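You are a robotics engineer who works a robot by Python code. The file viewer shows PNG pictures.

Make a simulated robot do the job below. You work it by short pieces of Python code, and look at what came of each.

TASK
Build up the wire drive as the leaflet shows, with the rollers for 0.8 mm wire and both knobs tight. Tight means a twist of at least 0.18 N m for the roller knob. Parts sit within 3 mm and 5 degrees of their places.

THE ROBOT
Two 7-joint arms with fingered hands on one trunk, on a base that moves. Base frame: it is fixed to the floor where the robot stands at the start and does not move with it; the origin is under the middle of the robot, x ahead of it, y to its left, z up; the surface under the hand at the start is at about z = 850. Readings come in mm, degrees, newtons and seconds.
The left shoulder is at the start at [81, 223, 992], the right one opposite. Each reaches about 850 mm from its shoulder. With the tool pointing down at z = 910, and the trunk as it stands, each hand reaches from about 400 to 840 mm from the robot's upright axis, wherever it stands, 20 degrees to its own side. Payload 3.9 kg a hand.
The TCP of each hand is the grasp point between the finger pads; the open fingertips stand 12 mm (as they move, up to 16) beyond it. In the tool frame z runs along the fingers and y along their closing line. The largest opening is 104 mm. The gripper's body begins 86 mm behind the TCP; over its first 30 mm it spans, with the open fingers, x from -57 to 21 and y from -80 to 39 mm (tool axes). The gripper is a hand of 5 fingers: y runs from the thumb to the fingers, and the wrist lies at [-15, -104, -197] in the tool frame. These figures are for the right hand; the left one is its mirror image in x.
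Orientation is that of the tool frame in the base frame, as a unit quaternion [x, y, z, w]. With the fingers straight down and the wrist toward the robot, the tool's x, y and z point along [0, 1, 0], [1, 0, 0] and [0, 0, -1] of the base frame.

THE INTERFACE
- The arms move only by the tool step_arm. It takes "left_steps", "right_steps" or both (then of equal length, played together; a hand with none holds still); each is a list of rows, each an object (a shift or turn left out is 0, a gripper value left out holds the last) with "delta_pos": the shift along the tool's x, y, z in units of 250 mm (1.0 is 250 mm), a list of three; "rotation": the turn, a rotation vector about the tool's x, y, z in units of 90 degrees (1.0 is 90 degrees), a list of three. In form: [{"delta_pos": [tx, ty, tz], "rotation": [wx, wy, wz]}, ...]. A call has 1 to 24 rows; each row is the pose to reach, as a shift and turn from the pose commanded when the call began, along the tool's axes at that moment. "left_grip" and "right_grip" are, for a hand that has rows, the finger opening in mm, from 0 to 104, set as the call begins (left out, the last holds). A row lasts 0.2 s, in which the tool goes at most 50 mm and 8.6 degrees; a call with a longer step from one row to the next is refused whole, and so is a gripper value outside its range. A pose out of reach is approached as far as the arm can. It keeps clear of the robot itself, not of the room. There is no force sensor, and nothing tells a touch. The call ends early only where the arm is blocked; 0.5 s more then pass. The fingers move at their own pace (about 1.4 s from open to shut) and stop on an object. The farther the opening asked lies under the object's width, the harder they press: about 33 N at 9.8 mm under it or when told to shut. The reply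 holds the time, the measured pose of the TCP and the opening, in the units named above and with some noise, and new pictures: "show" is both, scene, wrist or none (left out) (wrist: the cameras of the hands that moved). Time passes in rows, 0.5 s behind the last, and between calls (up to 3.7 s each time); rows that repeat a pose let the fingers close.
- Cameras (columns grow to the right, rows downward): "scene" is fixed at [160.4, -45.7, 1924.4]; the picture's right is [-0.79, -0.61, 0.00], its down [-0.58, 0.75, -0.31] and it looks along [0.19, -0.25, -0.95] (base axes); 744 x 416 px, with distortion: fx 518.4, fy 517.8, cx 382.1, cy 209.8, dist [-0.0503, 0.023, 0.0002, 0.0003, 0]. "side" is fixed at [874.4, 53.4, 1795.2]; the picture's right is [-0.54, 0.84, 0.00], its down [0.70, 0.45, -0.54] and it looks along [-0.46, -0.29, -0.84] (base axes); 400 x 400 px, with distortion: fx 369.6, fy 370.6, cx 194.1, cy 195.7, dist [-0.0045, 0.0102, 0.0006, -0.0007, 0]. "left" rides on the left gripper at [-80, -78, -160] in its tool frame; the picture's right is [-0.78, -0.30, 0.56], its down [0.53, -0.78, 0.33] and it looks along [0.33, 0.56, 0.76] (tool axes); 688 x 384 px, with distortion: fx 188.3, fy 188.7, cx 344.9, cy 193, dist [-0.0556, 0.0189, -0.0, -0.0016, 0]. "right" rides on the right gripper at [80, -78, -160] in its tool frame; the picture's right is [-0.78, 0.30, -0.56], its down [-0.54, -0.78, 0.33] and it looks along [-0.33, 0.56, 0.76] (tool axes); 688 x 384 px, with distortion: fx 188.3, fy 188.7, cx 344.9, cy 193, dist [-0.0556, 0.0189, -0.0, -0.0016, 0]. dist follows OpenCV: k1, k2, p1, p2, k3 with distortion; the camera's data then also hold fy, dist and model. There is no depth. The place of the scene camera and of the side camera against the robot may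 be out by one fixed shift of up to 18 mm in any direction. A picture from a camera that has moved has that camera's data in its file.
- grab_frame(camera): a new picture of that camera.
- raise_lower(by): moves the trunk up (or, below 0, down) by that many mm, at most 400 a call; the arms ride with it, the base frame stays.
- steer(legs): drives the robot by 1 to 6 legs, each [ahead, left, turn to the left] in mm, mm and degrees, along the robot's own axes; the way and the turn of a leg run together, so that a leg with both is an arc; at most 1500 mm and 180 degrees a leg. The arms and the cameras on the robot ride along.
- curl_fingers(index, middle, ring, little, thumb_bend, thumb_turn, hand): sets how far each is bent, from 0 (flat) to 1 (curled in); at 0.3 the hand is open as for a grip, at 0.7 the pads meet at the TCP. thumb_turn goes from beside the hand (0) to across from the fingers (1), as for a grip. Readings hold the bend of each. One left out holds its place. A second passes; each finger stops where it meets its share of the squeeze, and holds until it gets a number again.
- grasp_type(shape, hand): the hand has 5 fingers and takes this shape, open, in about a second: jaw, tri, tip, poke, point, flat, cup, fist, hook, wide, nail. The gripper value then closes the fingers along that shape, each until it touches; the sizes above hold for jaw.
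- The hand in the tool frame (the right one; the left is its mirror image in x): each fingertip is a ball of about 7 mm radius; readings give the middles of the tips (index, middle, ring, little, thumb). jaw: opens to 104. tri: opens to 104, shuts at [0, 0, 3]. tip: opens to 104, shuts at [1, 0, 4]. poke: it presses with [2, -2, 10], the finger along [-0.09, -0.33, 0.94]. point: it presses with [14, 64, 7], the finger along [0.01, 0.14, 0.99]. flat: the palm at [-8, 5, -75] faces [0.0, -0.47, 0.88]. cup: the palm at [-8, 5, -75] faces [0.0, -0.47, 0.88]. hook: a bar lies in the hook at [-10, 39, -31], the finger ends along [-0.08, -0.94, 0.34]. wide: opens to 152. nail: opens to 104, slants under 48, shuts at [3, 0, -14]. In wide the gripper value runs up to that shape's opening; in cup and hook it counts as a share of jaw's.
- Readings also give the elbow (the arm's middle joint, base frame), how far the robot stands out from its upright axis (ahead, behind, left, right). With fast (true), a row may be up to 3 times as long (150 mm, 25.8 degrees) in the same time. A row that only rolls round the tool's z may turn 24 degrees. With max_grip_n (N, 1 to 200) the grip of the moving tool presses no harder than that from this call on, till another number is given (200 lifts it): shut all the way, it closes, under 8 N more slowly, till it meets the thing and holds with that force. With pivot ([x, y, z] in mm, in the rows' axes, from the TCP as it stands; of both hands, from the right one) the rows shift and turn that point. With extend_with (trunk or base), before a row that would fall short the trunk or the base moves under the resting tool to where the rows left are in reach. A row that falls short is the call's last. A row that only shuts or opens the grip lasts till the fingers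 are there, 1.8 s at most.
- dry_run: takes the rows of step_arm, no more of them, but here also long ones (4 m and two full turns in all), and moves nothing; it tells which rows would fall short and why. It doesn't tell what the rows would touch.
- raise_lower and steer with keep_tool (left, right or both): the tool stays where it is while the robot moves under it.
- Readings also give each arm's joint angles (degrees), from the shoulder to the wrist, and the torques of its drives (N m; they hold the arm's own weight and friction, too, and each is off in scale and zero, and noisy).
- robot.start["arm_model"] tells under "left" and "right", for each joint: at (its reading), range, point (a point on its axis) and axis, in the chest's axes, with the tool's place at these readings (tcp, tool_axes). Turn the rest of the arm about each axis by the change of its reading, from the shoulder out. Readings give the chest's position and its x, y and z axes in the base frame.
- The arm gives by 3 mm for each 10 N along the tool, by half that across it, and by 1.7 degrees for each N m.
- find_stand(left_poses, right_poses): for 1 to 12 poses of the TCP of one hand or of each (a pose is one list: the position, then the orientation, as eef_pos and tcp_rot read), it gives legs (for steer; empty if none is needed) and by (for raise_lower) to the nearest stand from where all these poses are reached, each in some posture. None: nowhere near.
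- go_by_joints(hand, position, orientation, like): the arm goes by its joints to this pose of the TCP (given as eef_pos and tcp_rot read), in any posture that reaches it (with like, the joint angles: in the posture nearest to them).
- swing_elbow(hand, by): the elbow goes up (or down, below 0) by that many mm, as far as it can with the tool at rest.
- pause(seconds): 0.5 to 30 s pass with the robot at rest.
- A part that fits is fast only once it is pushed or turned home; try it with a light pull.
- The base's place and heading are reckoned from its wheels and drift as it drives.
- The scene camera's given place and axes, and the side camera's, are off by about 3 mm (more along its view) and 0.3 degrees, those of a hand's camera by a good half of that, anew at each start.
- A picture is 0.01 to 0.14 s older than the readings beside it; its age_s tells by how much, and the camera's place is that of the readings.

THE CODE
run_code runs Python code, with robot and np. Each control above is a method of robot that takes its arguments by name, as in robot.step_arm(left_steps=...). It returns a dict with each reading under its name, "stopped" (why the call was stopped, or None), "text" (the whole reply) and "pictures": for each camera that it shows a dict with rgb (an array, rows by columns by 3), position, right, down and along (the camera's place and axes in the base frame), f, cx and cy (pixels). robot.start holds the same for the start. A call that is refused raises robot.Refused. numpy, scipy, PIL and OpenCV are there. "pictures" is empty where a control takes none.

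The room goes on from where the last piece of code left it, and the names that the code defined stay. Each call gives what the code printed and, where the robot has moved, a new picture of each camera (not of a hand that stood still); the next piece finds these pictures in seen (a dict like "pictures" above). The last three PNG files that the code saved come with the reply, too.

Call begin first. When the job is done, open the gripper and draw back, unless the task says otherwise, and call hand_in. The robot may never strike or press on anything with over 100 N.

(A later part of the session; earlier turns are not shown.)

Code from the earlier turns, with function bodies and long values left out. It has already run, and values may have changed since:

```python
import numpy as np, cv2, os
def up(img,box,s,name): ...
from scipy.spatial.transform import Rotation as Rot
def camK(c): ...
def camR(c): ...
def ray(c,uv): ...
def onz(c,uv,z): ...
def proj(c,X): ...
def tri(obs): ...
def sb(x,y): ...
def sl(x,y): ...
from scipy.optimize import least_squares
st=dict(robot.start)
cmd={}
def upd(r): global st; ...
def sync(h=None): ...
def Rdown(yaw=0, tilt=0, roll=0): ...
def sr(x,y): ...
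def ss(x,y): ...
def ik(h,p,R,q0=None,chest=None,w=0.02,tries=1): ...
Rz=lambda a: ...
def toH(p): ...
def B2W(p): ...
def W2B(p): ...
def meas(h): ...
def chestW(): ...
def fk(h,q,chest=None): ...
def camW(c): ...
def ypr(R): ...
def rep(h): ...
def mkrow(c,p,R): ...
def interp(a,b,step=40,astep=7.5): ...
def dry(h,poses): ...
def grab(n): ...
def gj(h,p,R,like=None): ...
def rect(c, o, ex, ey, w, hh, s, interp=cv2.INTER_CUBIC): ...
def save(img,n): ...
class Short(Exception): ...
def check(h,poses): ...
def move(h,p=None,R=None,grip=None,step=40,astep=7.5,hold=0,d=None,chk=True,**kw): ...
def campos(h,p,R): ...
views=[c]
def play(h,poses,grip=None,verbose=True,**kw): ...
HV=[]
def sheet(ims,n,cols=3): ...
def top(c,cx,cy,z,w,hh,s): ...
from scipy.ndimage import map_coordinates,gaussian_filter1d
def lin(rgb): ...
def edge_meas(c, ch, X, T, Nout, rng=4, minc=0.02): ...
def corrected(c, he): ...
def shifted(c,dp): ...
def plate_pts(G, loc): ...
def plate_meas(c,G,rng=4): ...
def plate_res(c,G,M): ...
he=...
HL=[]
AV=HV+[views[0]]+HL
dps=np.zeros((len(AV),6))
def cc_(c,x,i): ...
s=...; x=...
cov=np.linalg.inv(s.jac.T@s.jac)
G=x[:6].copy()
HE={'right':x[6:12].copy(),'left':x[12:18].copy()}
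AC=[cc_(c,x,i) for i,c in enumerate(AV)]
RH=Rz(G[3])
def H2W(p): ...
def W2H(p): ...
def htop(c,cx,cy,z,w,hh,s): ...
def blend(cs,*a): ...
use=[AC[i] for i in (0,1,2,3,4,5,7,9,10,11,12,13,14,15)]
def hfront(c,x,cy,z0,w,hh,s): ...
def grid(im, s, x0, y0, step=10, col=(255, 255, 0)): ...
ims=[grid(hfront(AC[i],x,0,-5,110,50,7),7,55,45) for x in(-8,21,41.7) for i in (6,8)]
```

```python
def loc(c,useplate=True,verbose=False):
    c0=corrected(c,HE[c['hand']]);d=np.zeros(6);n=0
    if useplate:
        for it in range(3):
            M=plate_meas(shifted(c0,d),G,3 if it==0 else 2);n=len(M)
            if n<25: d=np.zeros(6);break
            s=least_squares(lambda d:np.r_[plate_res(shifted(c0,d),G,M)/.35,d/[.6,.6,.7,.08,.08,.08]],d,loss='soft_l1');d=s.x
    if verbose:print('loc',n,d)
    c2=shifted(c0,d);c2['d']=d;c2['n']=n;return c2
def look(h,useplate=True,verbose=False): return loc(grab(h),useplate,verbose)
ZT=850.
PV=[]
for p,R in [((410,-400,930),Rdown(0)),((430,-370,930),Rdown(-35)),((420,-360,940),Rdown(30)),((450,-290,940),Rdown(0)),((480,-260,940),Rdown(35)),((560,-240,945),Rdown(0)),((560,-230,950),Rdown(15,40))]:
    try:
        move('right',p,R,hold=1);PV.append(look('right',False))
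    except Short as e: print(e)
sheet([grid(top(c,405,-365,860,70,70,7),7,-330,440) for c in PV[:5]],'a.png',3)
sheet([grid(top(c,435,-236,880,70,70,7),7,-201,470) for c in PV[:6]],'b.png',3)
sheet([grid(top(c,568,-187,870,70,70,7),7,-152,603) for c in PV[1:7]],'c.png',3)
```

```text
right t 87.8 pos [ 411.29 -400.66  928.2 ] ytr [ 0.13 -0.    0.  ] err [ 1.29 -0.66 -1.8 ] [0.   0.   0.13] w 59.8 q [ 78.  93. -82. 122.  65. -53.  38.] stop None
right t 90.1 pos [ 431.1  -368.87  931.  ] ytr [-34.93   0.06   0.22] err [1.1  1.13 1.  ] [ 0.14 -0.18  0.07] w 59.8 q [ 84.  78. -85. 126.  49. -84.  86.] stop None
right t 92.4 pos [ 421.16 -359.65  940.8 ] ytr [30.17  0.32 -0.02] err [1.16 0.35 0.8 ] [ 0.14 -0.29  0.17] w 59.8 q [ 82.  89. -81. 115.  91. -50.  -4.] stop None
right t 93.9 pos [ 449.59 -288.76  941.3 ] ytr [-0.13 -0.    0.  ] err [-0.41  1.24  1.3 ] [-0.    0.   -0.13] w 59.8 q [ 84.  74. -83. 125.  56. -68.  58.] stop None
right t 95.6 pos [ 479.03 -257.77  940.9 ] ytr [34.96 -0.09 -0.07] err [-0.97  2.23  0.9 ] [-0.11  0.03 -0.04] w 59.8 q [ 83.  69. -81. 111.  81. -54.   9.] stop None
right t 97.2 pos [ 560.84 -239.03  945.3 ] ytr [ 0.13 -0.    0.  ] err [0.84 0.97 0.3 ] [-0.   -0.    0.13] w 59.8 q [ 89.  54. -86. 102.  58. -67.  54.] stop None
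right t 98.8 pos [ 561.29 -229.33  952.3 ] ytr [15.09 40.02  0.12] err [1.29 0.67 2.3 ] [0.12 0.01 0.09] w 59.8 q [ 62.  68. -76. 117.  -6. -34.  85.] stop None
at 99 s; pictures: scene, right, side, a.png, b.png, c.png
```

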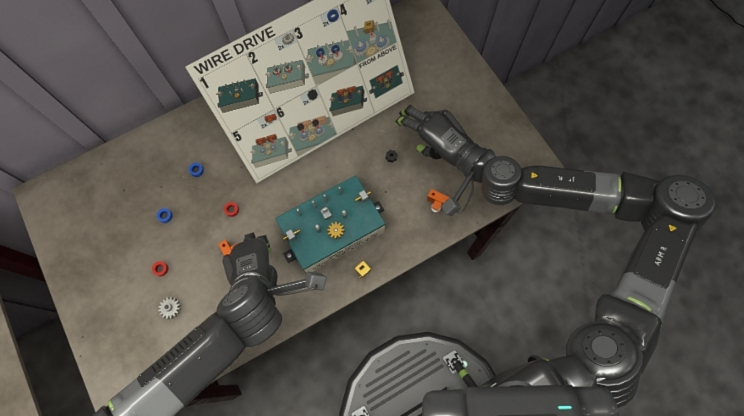

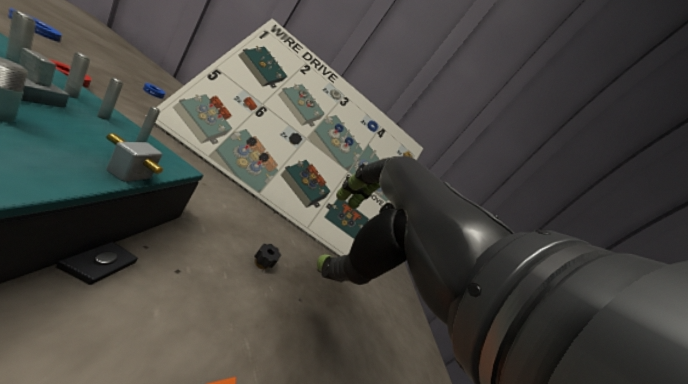

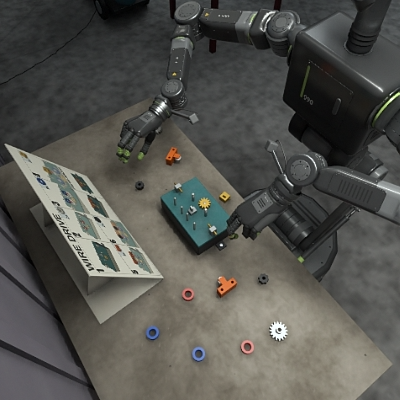

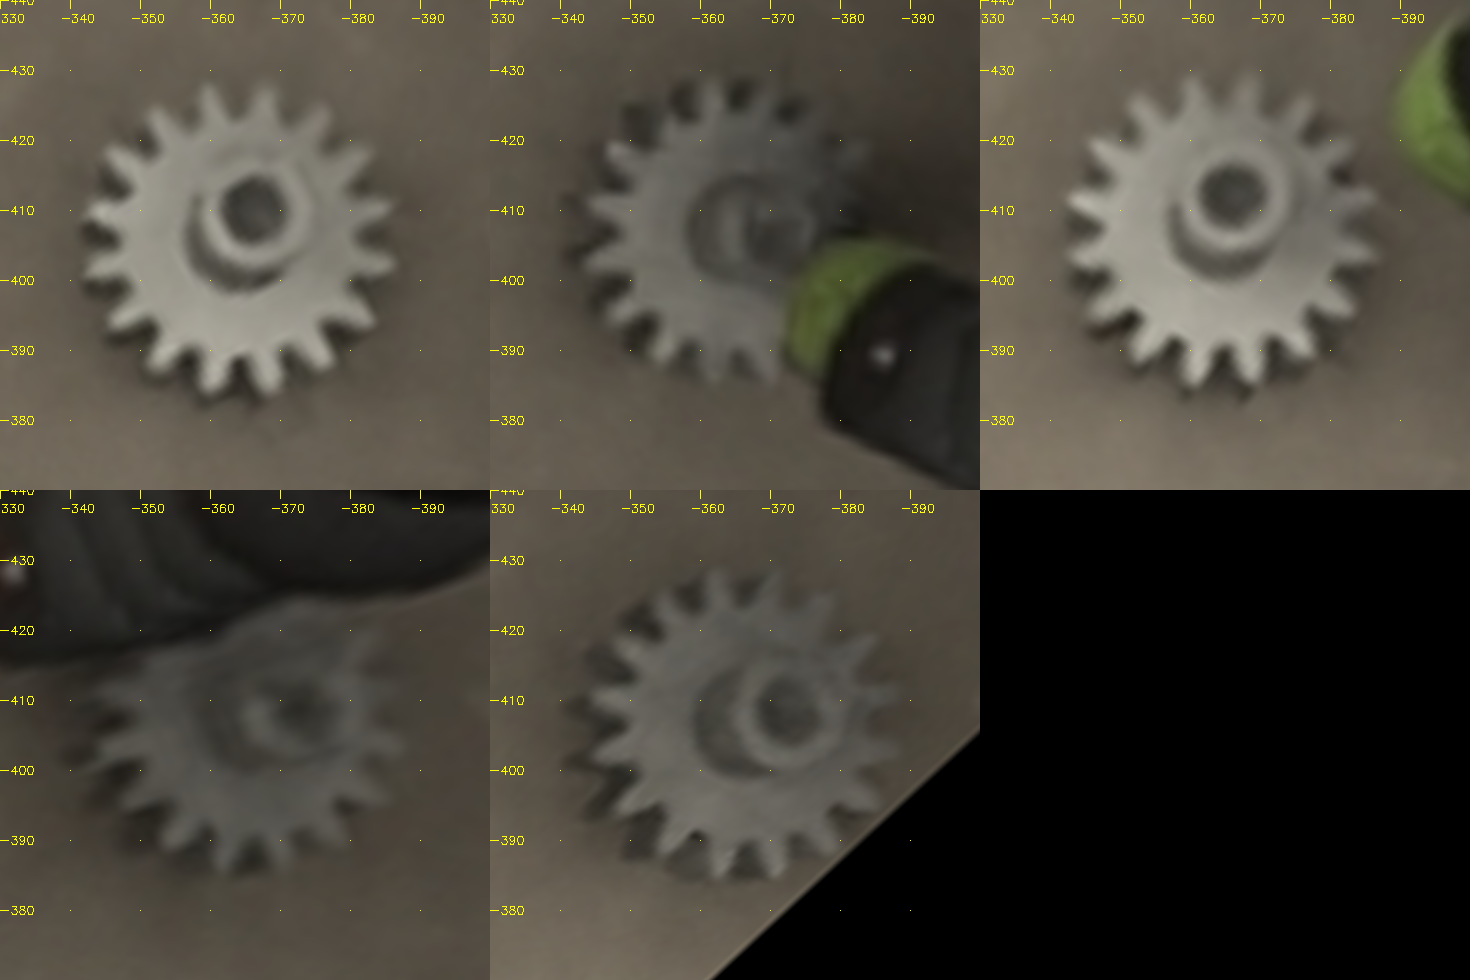

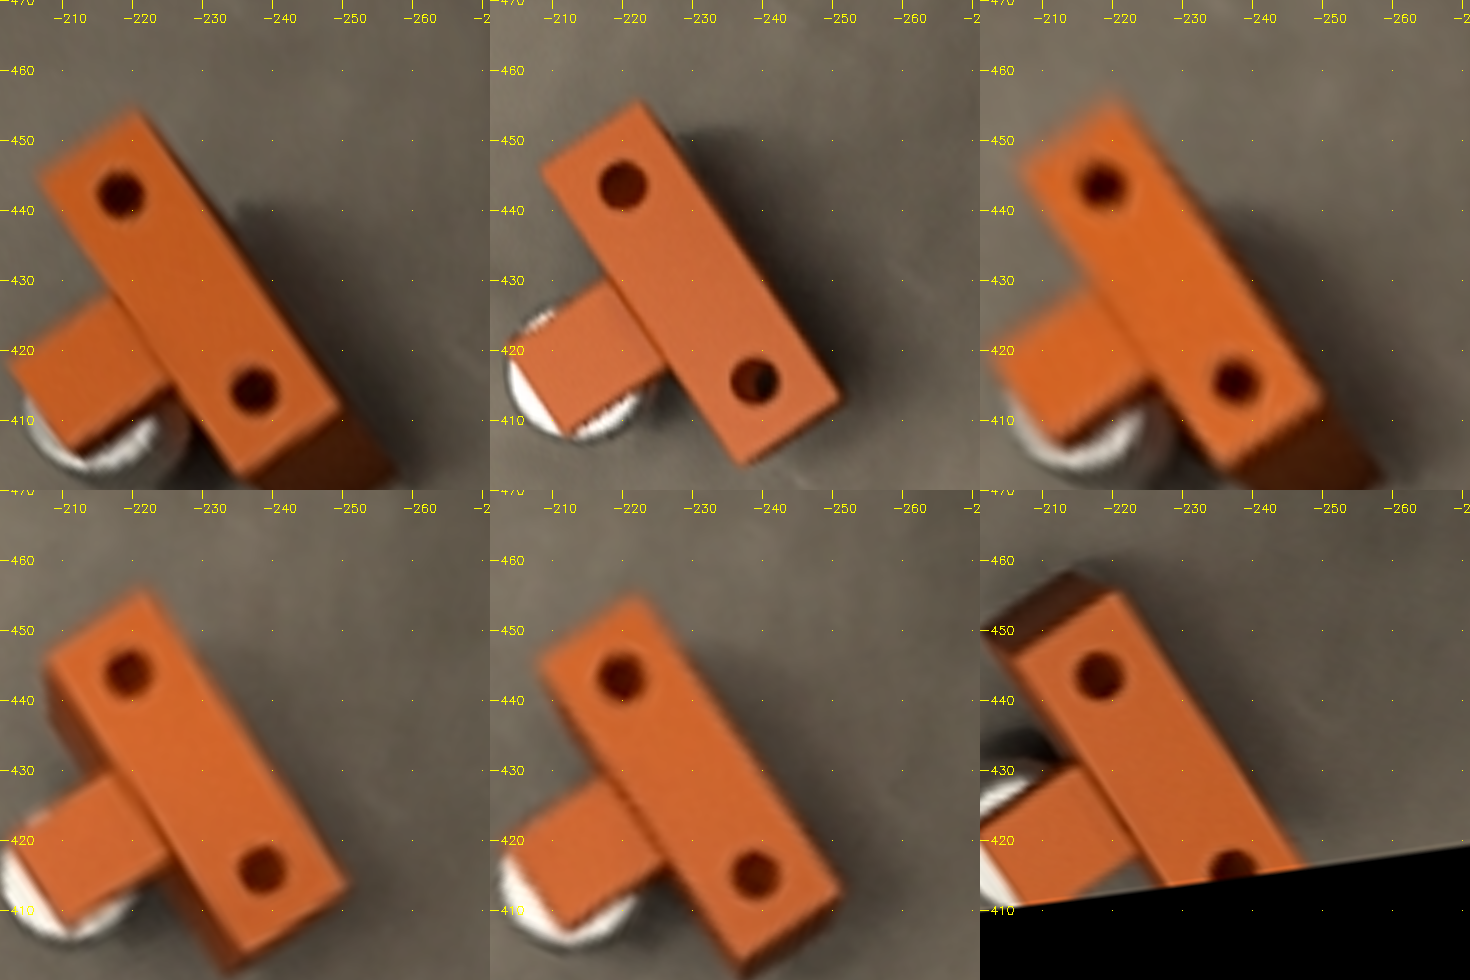

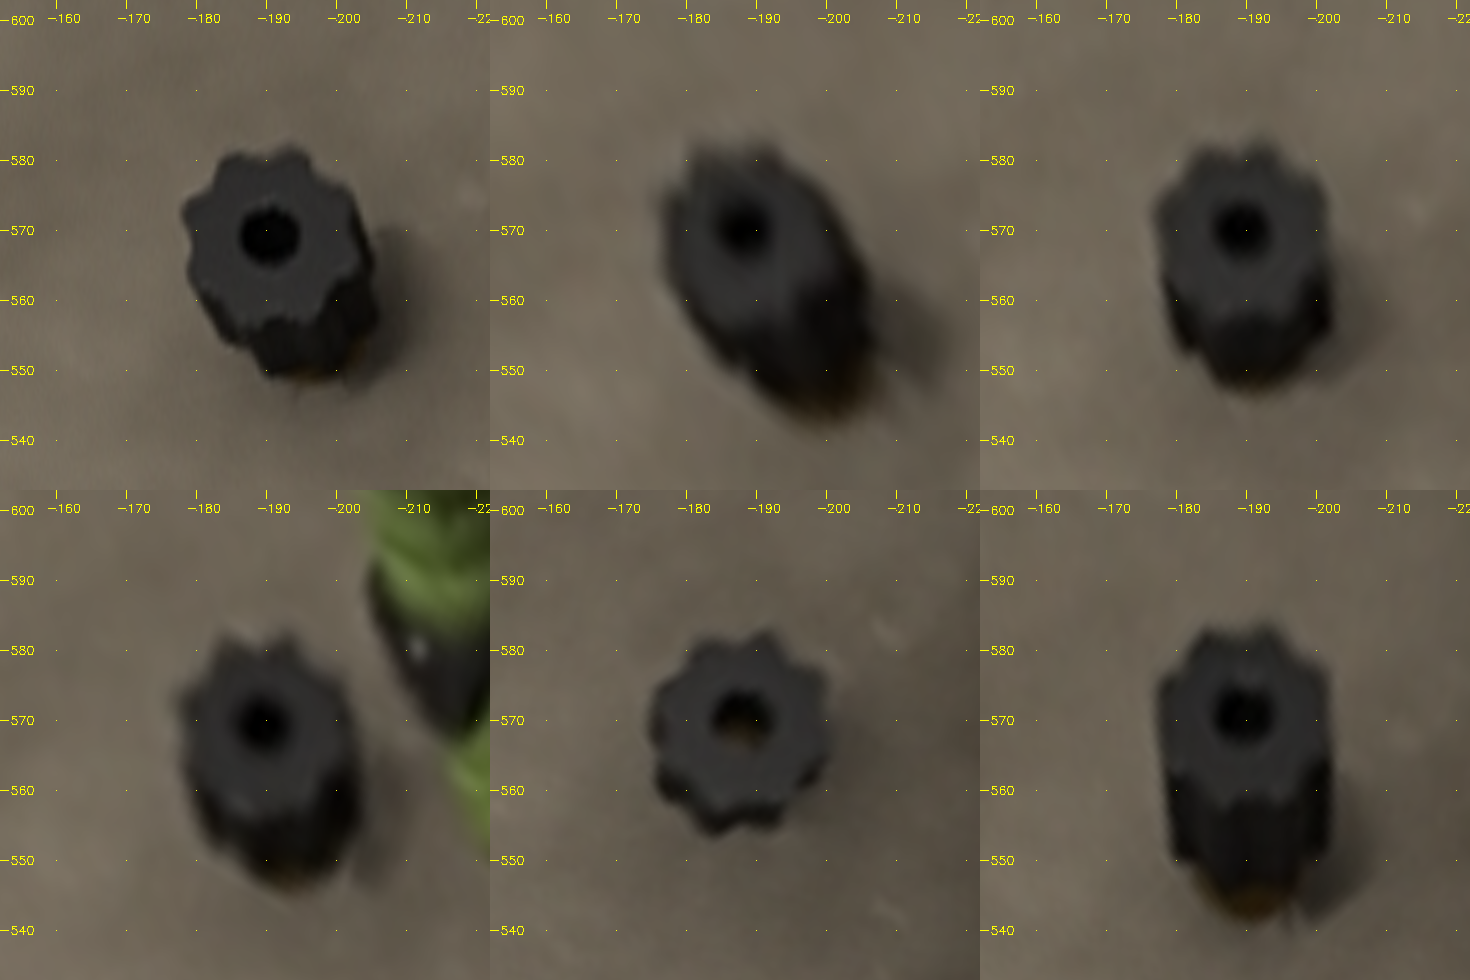

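```python
from scipy.optimize import minimize
def samp(c,ch,X):
    uv=proj(c,X);return map_coordinates(ch,[uv[...,1],uv[...,0]],order=3,mode='nearest')
def gearfit(c,x0,y0,z,N=16,r0=17.5,r1=22.,chan=0,span=3,sect=None,ch=None):
    im=lin(c['rgb']);ch=im[...,chan] if ch is None else ch
    ch=np.log(ch+.08)
    ph=np.arange(N*12)*2*np.pi/(N*12);rr=np.linspace(r0,r1,6)
    w=np.ones(len(ph))
    if sect is not None:
        for a,b in sect: w[((np.degrees(ph)-a)%360)<((b-a)%360)]=0
        w=gaussian_filter1d(w,3,mode='wrap')
    def Sf(x):
        X=np.stack([x[0]+rr[:,None]*np.cos(ph),x[1]+rr[:,None]*np.sin(ph),np.full((6,len(ph)),z)],-1)
        I=samp(c,ch,X);I=I-gaussian_filter1d(I,6,axis=1,mode='wrap')
        a=(I*np.exp(1j*N*ph)).mean(0);a=gaussian_filter1d(a.real,5,mode='wrap')+1j*gaussian_filter1d(a.imag,5,mode='wrap')
        a=a/(np.abs(a)+.5*np.median(np.abs(a))+1e-6)
        return (a*w).sum()/w.sum()
    g=np.arange(-span,span+.1,1.5)
    best=max(((abs(Sf((x0+a,y0+b))),x0+a,y0+b) for a in g for b in g))
    s=minimize(lambda x:-abs(Sf(x)),best[1:],method='Nelder-Mead',options=dict(xatol=.02,fatol=1e-5,initial_simplex=np.array(best[1:])+np.array([[0,0],[.6,0],[0,.6]])))
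    S_=Sf(s.x);return np.array([s.x[0],s.x[1],z]),np.degrees(np.angle(S_))/N,abs(S_)
def rays(obs):
    A=np.zeros((3,3));b=np.zeros(3);Ms=[]
    for c,X in obs:
        d=X-c['position'];d/=np.linalg.norm(d);M=np.eye(3)-np.outer(d,d);A+=M;b+=M@X;Ms.append(M)
    Y=np.linalg.solve(A,b);return Y,np.array([np.linalg.norm(M@(Y-X)) for M,(c,X) in zip(Ms,obs)])
obs=[]
for i in(0,1,2,4):
    X,th,q=gearfit(PV[i],406,-365,860);print(X,th,q);obs.append((PV[i],X))
print(rays(obs))
for i in (0,3,4,9,12): print(gearfit(AC[i],*H2W((-26,0,0))[:2],G[2]+11,12,12.5,17),W2H(gearfit(AC[i],*H2W((-26,0,0))[:2],G[2]+11,12,12.5,17)[0]))
move('right',(470,-300,980),Rdown(0))
move('right',(404.5,-365,905),Rdown(0),grip=40,hold=2)
c=look('right',False);print(gearfit(c,406,-365,860));up(c['rgb'],(270,160,430,320),6,'a.png')
```

```text
[ 406.11 -364.22  860.  ] -10.796616442082001 0.6262652462980828
[ 406.88 -365.74  860.  ] -10.805075783977232 0.5637826090198585
[ 407.61 -364.59  860.  ] -10.78912815379322 0.6448809348314634
[ 406.56 -366.63  860.  ] -10.662466538761434 0.6233029112299702
(array([ 406.16, -364.29,  863.  ]), array([1.13, 0.77, 0.27, 0.68]))
(array([464.88,   1.77, 919.2 ]), np.float64(0.5314160055005932), np.float64(0.6654523766016827)) [-25.58  -0.21  11.  ]
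(array([464.51,   2.15, 919.2 ]), np.float64(0.4114692815223797), np.float64(0.6720480726776146)) [-25.95   0.17  11.  ]
(array([465.11,   1.87, 919.2 ]), np.float64(0.539041223245355), np.float64(0.6672088376899005)) [-25.35  -0.11  11.  ]
(array([464.81,   2.16, 919.2 ]), np.float64(0.42718388475867597), np.float64(0.6767521717929816)) [-25.66   0.19  11.  ]
(array([464.45,   1.87, 919.2 ]), np.float64(0.5700618309892279), np.float64(0.6643237416790754)) [-26.01  -0.1   11.  ]
right t 100.4 pos [ 470.08 -300.25  980.  ] ytr [ 0.12  0.03 -0.16] err [ 0.08 -0.25  0.  ] [-0.16 -0.03  0.13] w 59.8 q [ 90.  73. -82. 120.  64. -71.  52.] stop None
right t 101.7 pos [ 405.89 -363.    905.4 ] ytr [ 0.12  0.1  -0.06] err [1.39 2.   0.4 ] [-0.06 -0.1   0.13] w 40.2 q [ 80.  90. -87. 127.  57. -54.  48.] stop None
(array([ 407.88, -366.48,  860.  ]), np.float64(-10.925414282480208), np.float64(0.6090337191809146))
at 102 s; pictures: scene, right, side, a.png
```

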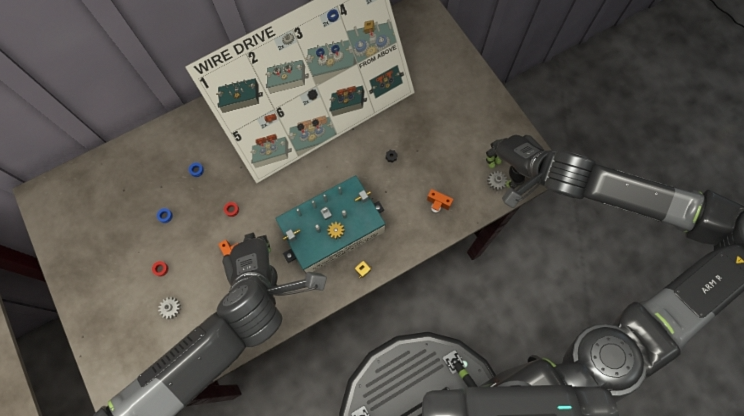

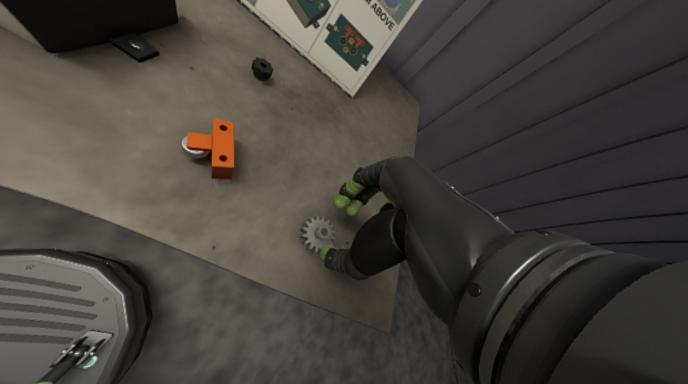

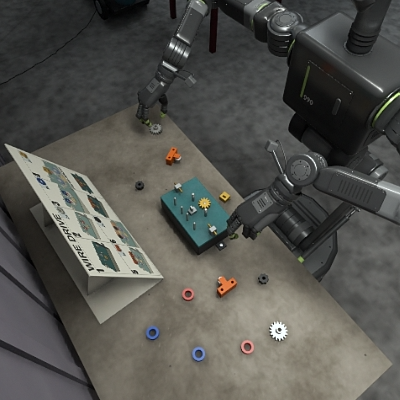

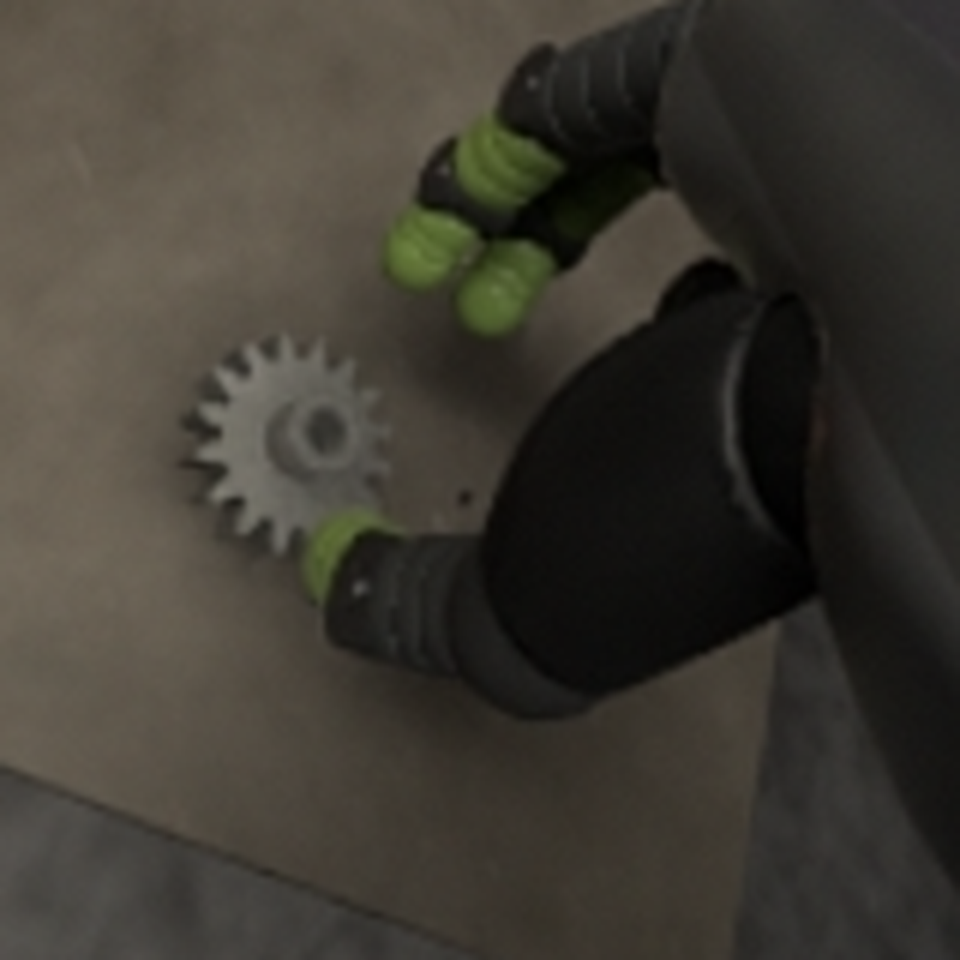

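```python
ob=[(a,gearfit(a,*H2W((-26,0,0))[:2],G[2]+11.5,12,12.5,17)[0]) for a in AC];Y,e=rays(ob);print(W2H(Y),e)
obs2=obs+[(c,gearfit(c,406,-365,860)[0])];print(rays(obs2))
NOM={}
for h,vs in(('right',HV),('left',HL)):
    ps=[v['tcp'][1].inv().apply(v['position']-v['tcp'][0]) for v in vs]
    Rs=Rot.from_matrix([v['tcp'][1].as_matrix().T@camR(v) for v in vs]).mean()
    print(h,np.mean(ps,0),np.std(ps,0),Rs.as_matrix().T)
    p0=np.array([80. if h=='right' else -80.,-78,-160])
    NOM[h]=(p0+Rs.apply(HE[h][:3]),Rs*Rot.from_rotvec(np.radians(HE[h][3:])))
def tcp_of(c):
    p,R=NOM[c['hand']];Rt=Rot.from_matrix(camR(c))*R.inv();return c['position']-Rt.apply(p),Rt
def overlay(c,box,s,curves,gain=1.):
    x0,y0,x1,y1=box
    im=cv2.resize(c['rgb'][y0:y1,x0:x1],None,fx=s,fy=s,interpolation=cv2.INTER_CUBIC)
    if gain!=1: im=(255*(im/255.)**(1/gain)).astype(np.uint8)
    for X,col in curves:
        uv=((proj(c,X)-[x0,y0]+.5)*s-.5)
        cv2.polylines(im,[np.round(uv*16).astype(np.int32)],False,col,1,cv2.LINE_AA,4)
    return im
def around(c,X,r=40):
    u=np.round(proj(c,X)).astype(int);x0=int(np.clip(u[0]-r,0,c['rgb'].shape[1]-2*r));y0=int(np.clip(u[1]-r,0,c['rgb'].shape[0]-2*r));return (x0,y0,x0+2*r,y0+2*r)
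def circ(C,r,n=(0,0,1)):
    n=np.array(n,float);n/=np.linalg.norm(n);a=np.cross(n,[1,0.01,0.02]);a/=np.linalg.norm(a);b=np.cross(n,a)
    t=np.linspace(0,2*np.pi,49)[:,None];return np.array(C,float)+r*(a*np.cos(t)+b*np.sin(t))
def tipcurves(c):
    p,R=tcp_of(c);out=[]
    for i in(0,1,4):
        X=p+R.apply(st[c['hand']+'_fingertips'][i]);out.append((circ(X,7,X-c['position']),(255,0,0)))
    return out
print(tcp_of(c)[0],c['tcp'][0])
save(overlay(c,(290,170,400,280),10,tipcurves(c)+[(circ((406.5,-365,862),22.5),(0,255,255)),(circ((406.5,-365,874),8),(0,255,255)),(circ((406.5,-365,850),22.5),(255,255,0))],1.5),'a.png')
```

```text
[-25.89   0.08  12.24] [0.19 0.3  0.19 0.13 0.12 0.51 0.25 0.17 0.33 0.12 0.22 0.09 0.15 0.14 0.29 0.13]
(array([ 406.13, -364.32,  863.5 ]), array([1.3 , 0.82, 0.24, 0.43, 0.79]))
right [  80.66  -78.16 -159.4 ] [0.66 0.29 0.5 ] [[-0.78  0.3  -0.56]
 [-0.53 -0.78  0.33]
 [-0.33  0.56  0.76]]
left [ -80.32  -77.63 -160.13] [1.03 0.78 1.24] [[-0.78 -0.3   0.56]
 [ 0.54 -0.78  0.33]
 [ 0.33  0.56  0.76]]
[ 406.12 -364.6   906.97] [ 405.89 -363.    905.4 ]
at 102 s; pictures: a.png
```

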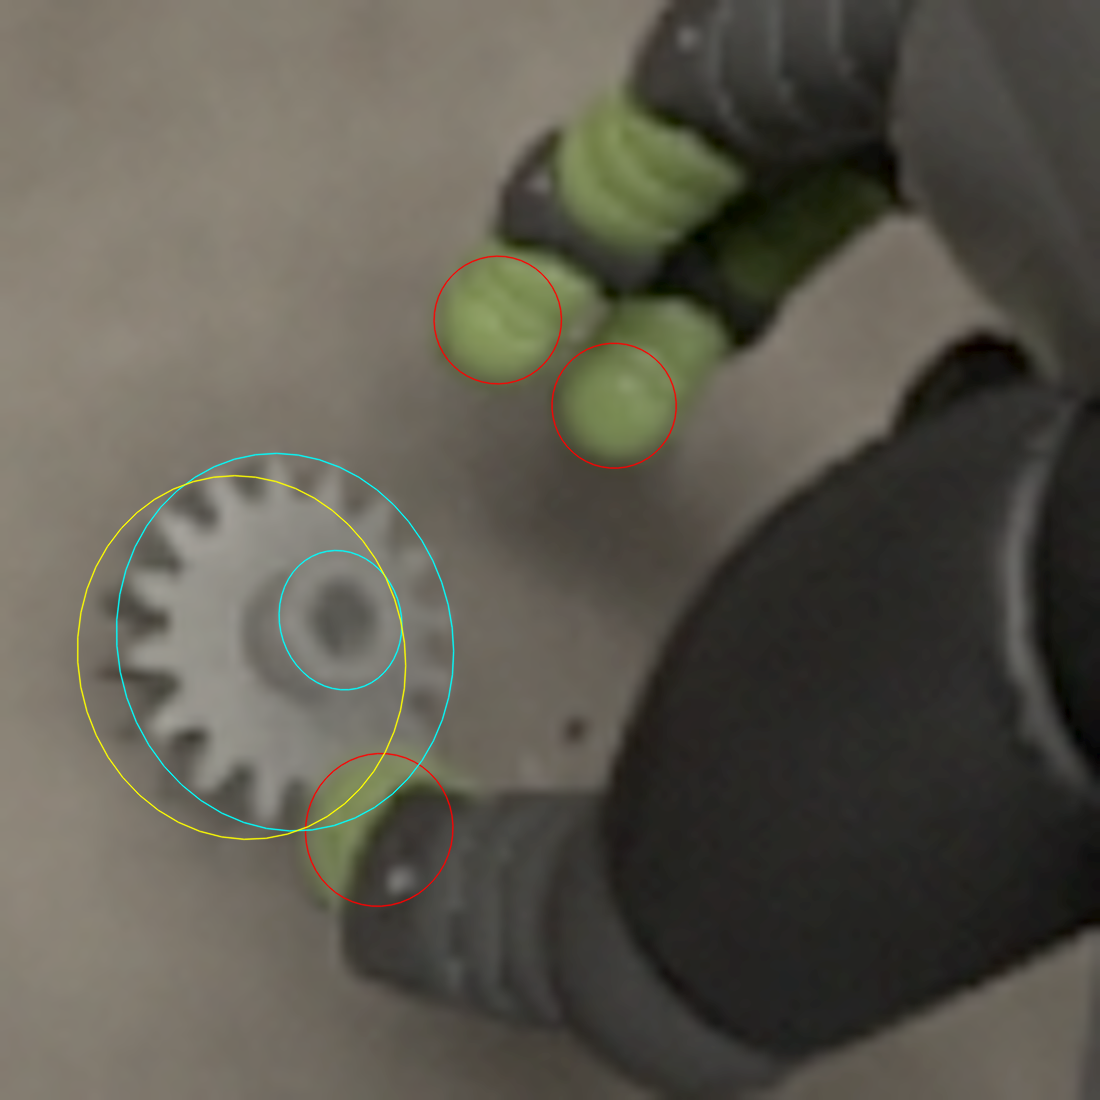

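```python
def jac(h):
    q=np.array(st[h+'_joint angles'],float);p0,R0,_=fk(h,q);J=np.zeros((6,7))
    for i in range(7):
        q2=q.copy();q2[i]+=.01;p,R,_=fk(h,q2)
        J[:3,i]=(p-p0)/1000/np.radians(.01);J[3:,i]=(R*R0.inv()).as_rotvec()/np.radians(.01)
    return J
def tq(h):return np.array(st[h+'_joint torques'],float)
SIG=np.array([.3,.4,.2,.15,.06,.04,.03])
def force(h,t0,t=None):
    # force that the hand puts on the world, from the change of torques
    J=jac(h);d=(tq(h) if t is None else t)-t0
    return np.linalg.lstsq(J[:3].T/SIG[:,None],d/SIG,rcond=None)[0]
def descend(h,zs,xy=None,t0=None,**kw):
    for z in zs:
        p=cmd[h][0].copy();p[2]=z
        if xy is not None:p[:2]=xy
        move(h,p,step=6,verbose=False,**kw)
        if t0 is None:t0=tq(h)
        print('z',z,'err',meas(h)[0]-cmd[h][0],'F',force(h,t0),'w',st[h+'_width'],tq(h))
    return t0
move('right',(404.2,-365,885),step=10)
t0=descend('right',[880,877,875,873.5,872,870.5])
c=look('right',False);print(gearfit(c,406,-365,862),tcp_of(c)[0])
save(overlay(c,(290,170,400,280),10,tipcurves(c),1.5),'a.png')
```

```text
right t 102.7 pos [ 403.88 -364.15  886.9 ] ytr [ 0.12  0.1  -0.06] err [-0.32  0.85  1.9 ] [-0.06 -0.1   0.13] w 40.2 q [ 77.  89. -88. 126.  53. -52.  50.] stop None
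z 880 err [-0.93  0.5   0.7 ] F [0. 0. 0.] w 40.2 [ 6.75  3.59  6.9   0.59 -0.59  0.54  0.06]
z 877 err [-0.17 -0.05  0.1 ] F [-0.77  0.27  0.69] w 40.2 [ 6.64  4.34  6.8   0.98 -0.56  0.56  0.09]
z 875 err [0.24 0.   1.2 ] F [-0.16 -0.01 -0.04] w 40.2 [ 6.85  3.13  6.88  0.58 -0.55  0.51  0.04]
z 873.5 err [0.53 0.88 0.5 ] F [-0.23 -0.14  0.21] w 40.2 [ 6.38  3.61  7.13  0.55 -0.57  0.51  0.03]
z 872 err [-0.45  0.37  0.  ] F [-0.96  0.06  0.55] w 40.2 [ 6.69  3.33  6.8   0.92 -0.55  0.47  0.05]
z 870.5 err [-0.78  1.96  1.2 ] F [-2.   -0.36  1.64] w 40.2 [ 6.75  3.65  6.83  1.11 -0.61  0.34  0.09]
(array([ 404.69, -363.07,  862.  ]), np.float64(-10.742249100917922), np.float64(0.623055020319712)) [ 402.68 -362.73  870.97]
at 106 s; pictures: scene, right, side, a.png
```

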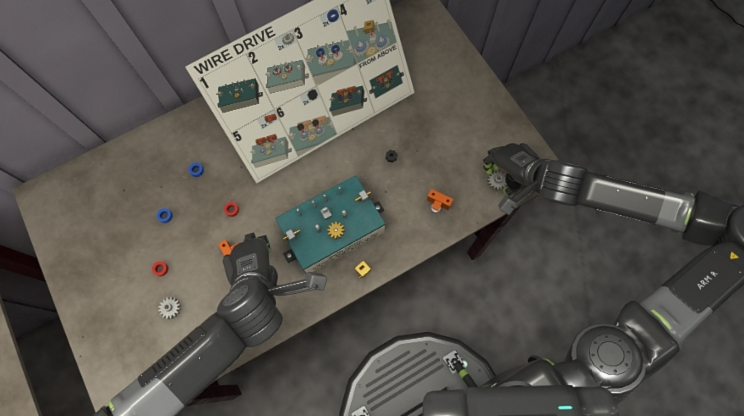

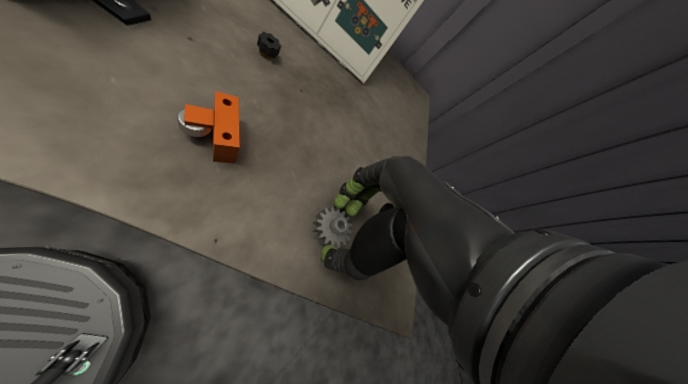

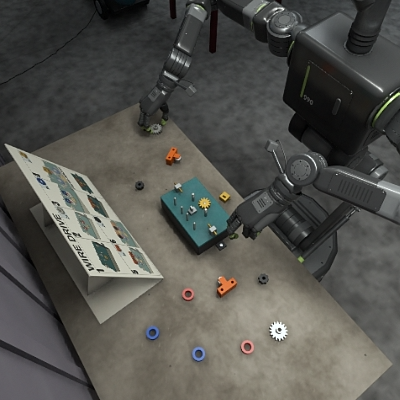

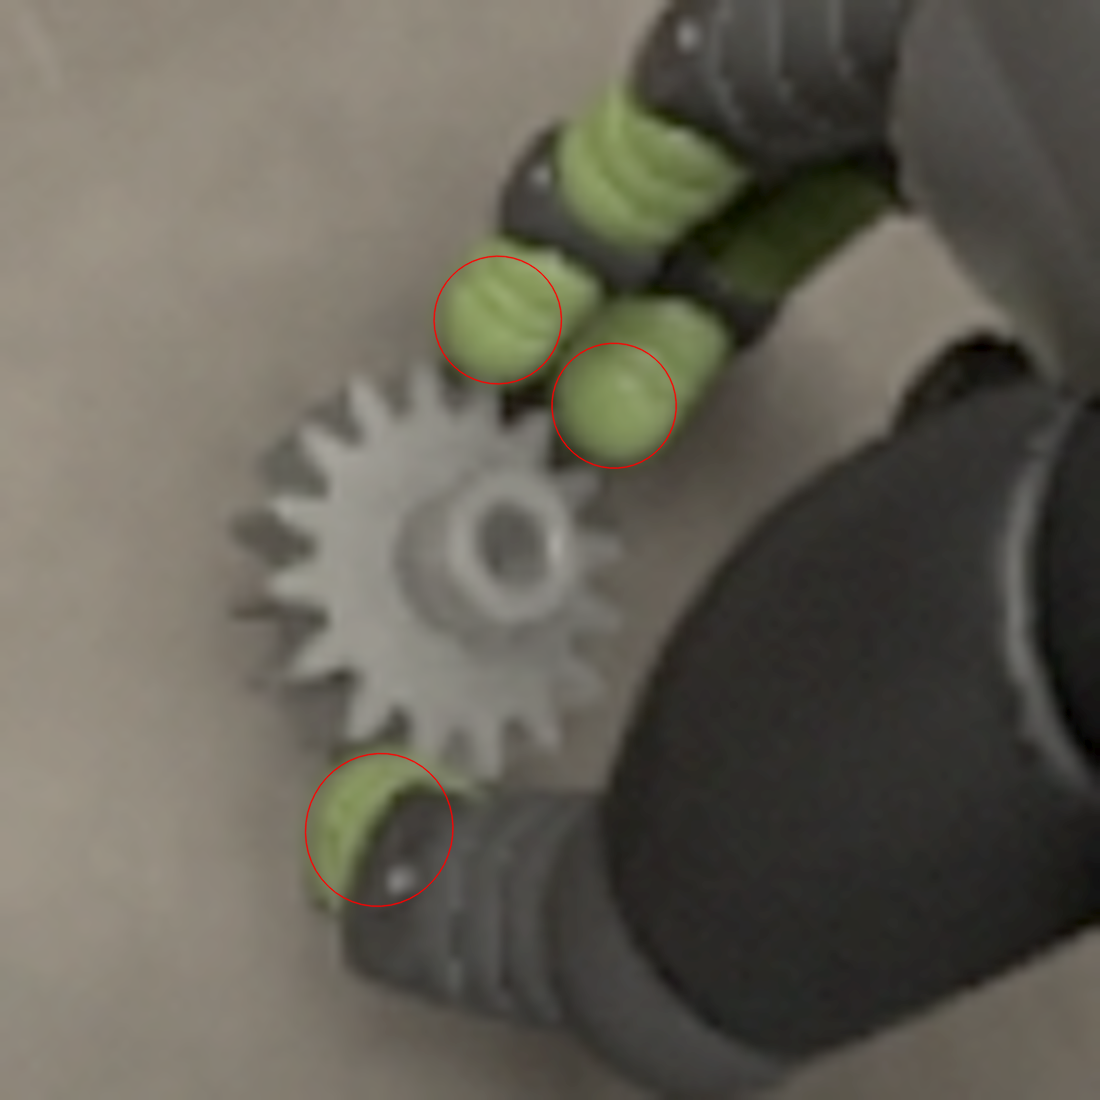

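```python
move('right',(404.2,-365,878),step=6,grip=22,hold=2)
t0=descend('right',[876,874.5,873,872,871,870,869])
c=look('right',False);print(gearfit(c,406,-365,862),tcp_of(c)[0],st['right_fingertips'])
save(overlay(c,(290,170,400,280),10,tipcurves(c),1.5),'a.png')
```

```text
right t 107.2 pos [ 403.76 -363.33  878.2 ] ytr [ 0.12  0.25 -0.03] err [-0.44  1.67  0.2 ] [-0.03 -0.25  0.13] w 20.1 q [ 76.  89. -89. 126.  51. -51.  52.] stop None
z 876 err [-0.44  1.13  0.5 ] F [0. 0. 0.] w 21.8 [ 6.65  4.22  6.63  1.26 -0.6   0.53  0.1 ]
z 874.5 err [0.06 1.77 0.3 ] F [ 0.39 -0.11 -0.83] w 21.8 [ 6.69  3.53  6.57  0.95 -0.54  0.48  0.09]
z 873 err [-0.51  0.78  0.7 ] F [-0.46 -0.81  0.47] w 21.8 [ 6.85  3.66  7.11  0.66 -0.48  0.37  0.  ]
z 872 err [0.13 2.66 0.6 ] F [ 0.36 -0.81 -0.77] w 21.8 [ 6.63  3.53  6.82  0.5  -0.54  0.36  0.04]
z 871 err [0.14 2.88 1.4 ] F [-2.15 -0.43 -0.69] w 21.5 [ 5.59  4.28  6.11  1.23 -0.24  0.2  -0.1 ]
z 870 err [0.35 2.64 2.3 ] F [ 0.17 -0.48 -5.11] w 22.1 [ 5.02  4.01  5.    0.44 -0.23  0.12 -0.06]
z 869 err [-0.15  0.71  3.6 ] F [-1.66  0.1  -6.32] w 22.6 [ 3.99  4.05  3.99  1.    0.08 -0.08 -0.04]
(array([ 409.26, -363.65,  862.  ]), np.float64(-1.1486654004189067), np.float64(0.4499649399674132)) [ 404.57 -363.53  871.82] [[8.7, 17.7, 4.5], [-9.1, 17.7, 4.0], [-24.6, -7.1, -57.0], [-37.8, -7.7, -62.6], [0.0, -18.7, 2.8]]
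at 111 s; pictures: scene, right, side, a.png
```

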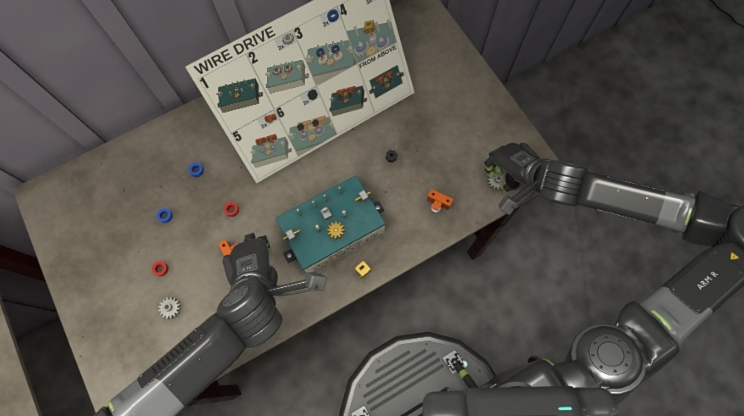

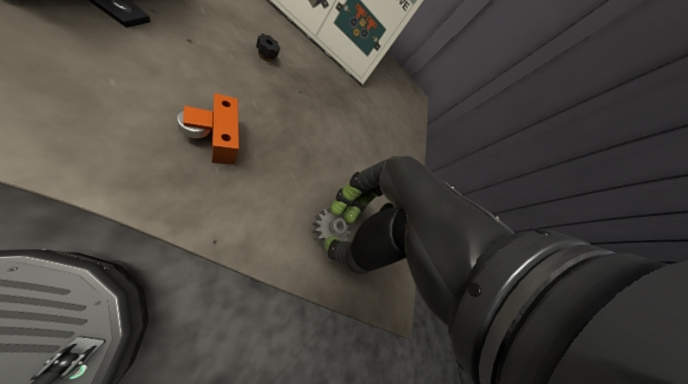

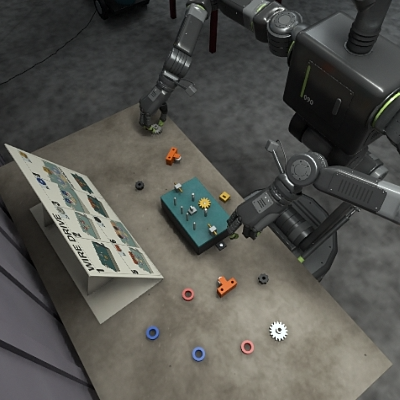

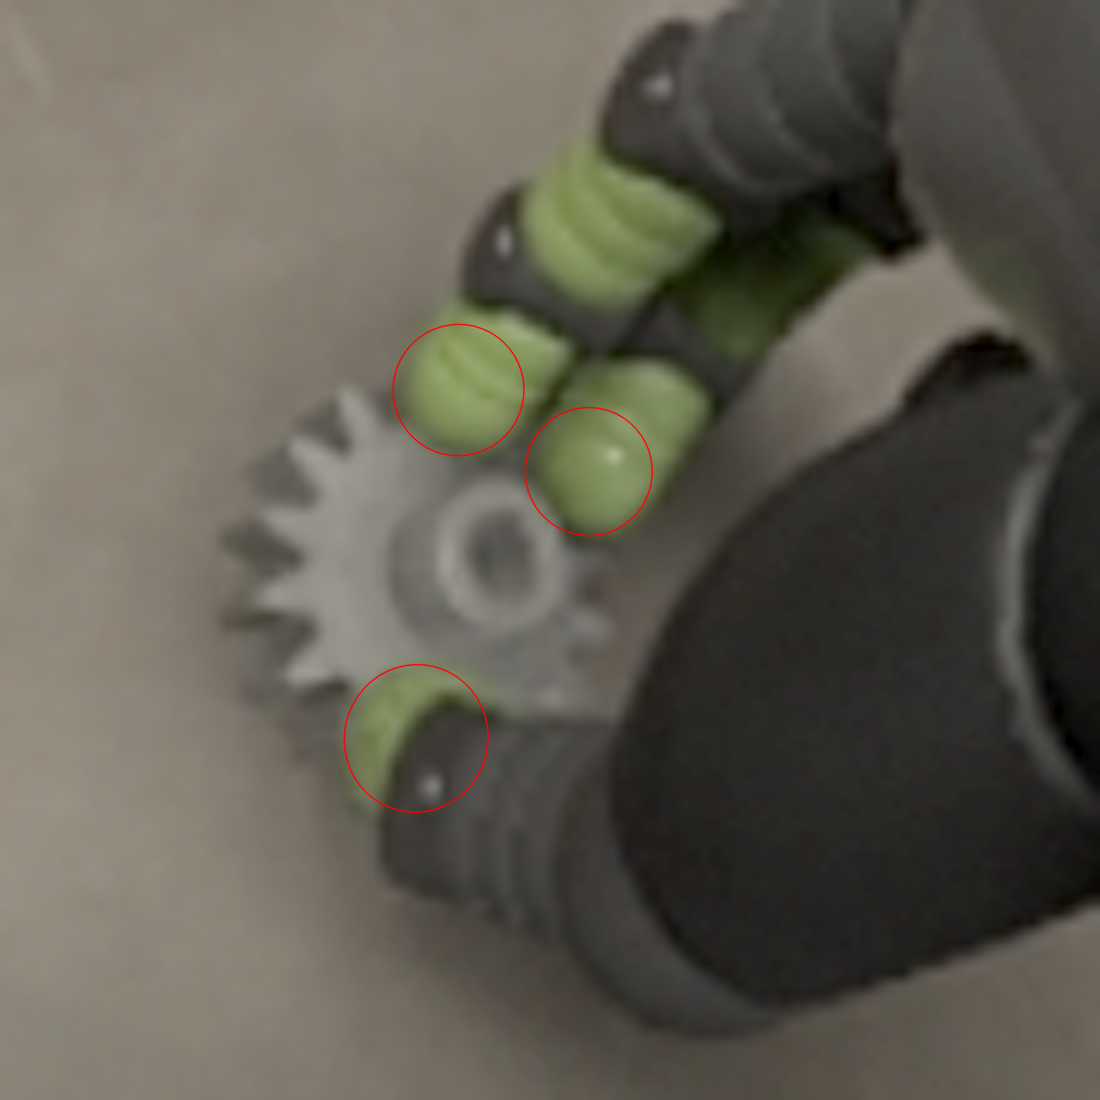

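```python
move('right',(404.4,-365.3,872.6),step=6,hold=1)
move('right',grip=0,hold=4,max_grip_n=12)
print(st['right_fingertips'],st['right_bend'])
c1=look('right',False)
move('right',d=(0,0,25),step=6,hold=1)
print(st['right_fingertips'])
c2=look('right',False)
sheet([overlay(c,(300,180,380,260),9,tipcurves(c),1.5) for c in(c1,c2)],'a.png',2)
```

```text
right t 111.5 pos [ 403.65 -363.59  873.1 ] ytr [ 0.12  0.25 -0.03] err [-0.75  1.71  0.5 ] [-0.03 -0.25  0.13] w 22.1 q [ 75.  89. -89. 126.  50. -50.  52.] stop None
right t 113.3 pos [ 403.63 -363.81  873.1 ] ytr [ 0.12  0.25 -0.03] err [-0.77  1.49  0.5 ] [-0.03 -0.25  0.13] w 9.0 q [ 75.  89. -89. 126.  50. -50.  52.] stop None
[[9.4, 11.0, 4.1], [-8.1, 9.9, 4.7], [-24.7, -7.2, -62.7], [-35.7, -6.1, -68.8], [0.3, -12.3, 2.9]] [0.66, 0.68, 1.0, 1.0, 0.66, 1.0]
right t 114.6 pos [ 404.07 -363.31  897.3 ] ytr [-0.03  0.16  0.03] err [-0.33  1.99 -0.3 ] [ 0.03 -0.16 -0.03] w 9.3 q [ 77.  90. -86. 127.  55. -53.  49.] stop None
[[9.4, 11.0, 4.1], [-9.0, 9.8, 2.9], [-24.0, -3.3, -65.1], [-37.1, -5.8, -70.0], [-0.3, -11.0, 2.2]]
at 115 s; pictures: scene, right, side, a.png
```

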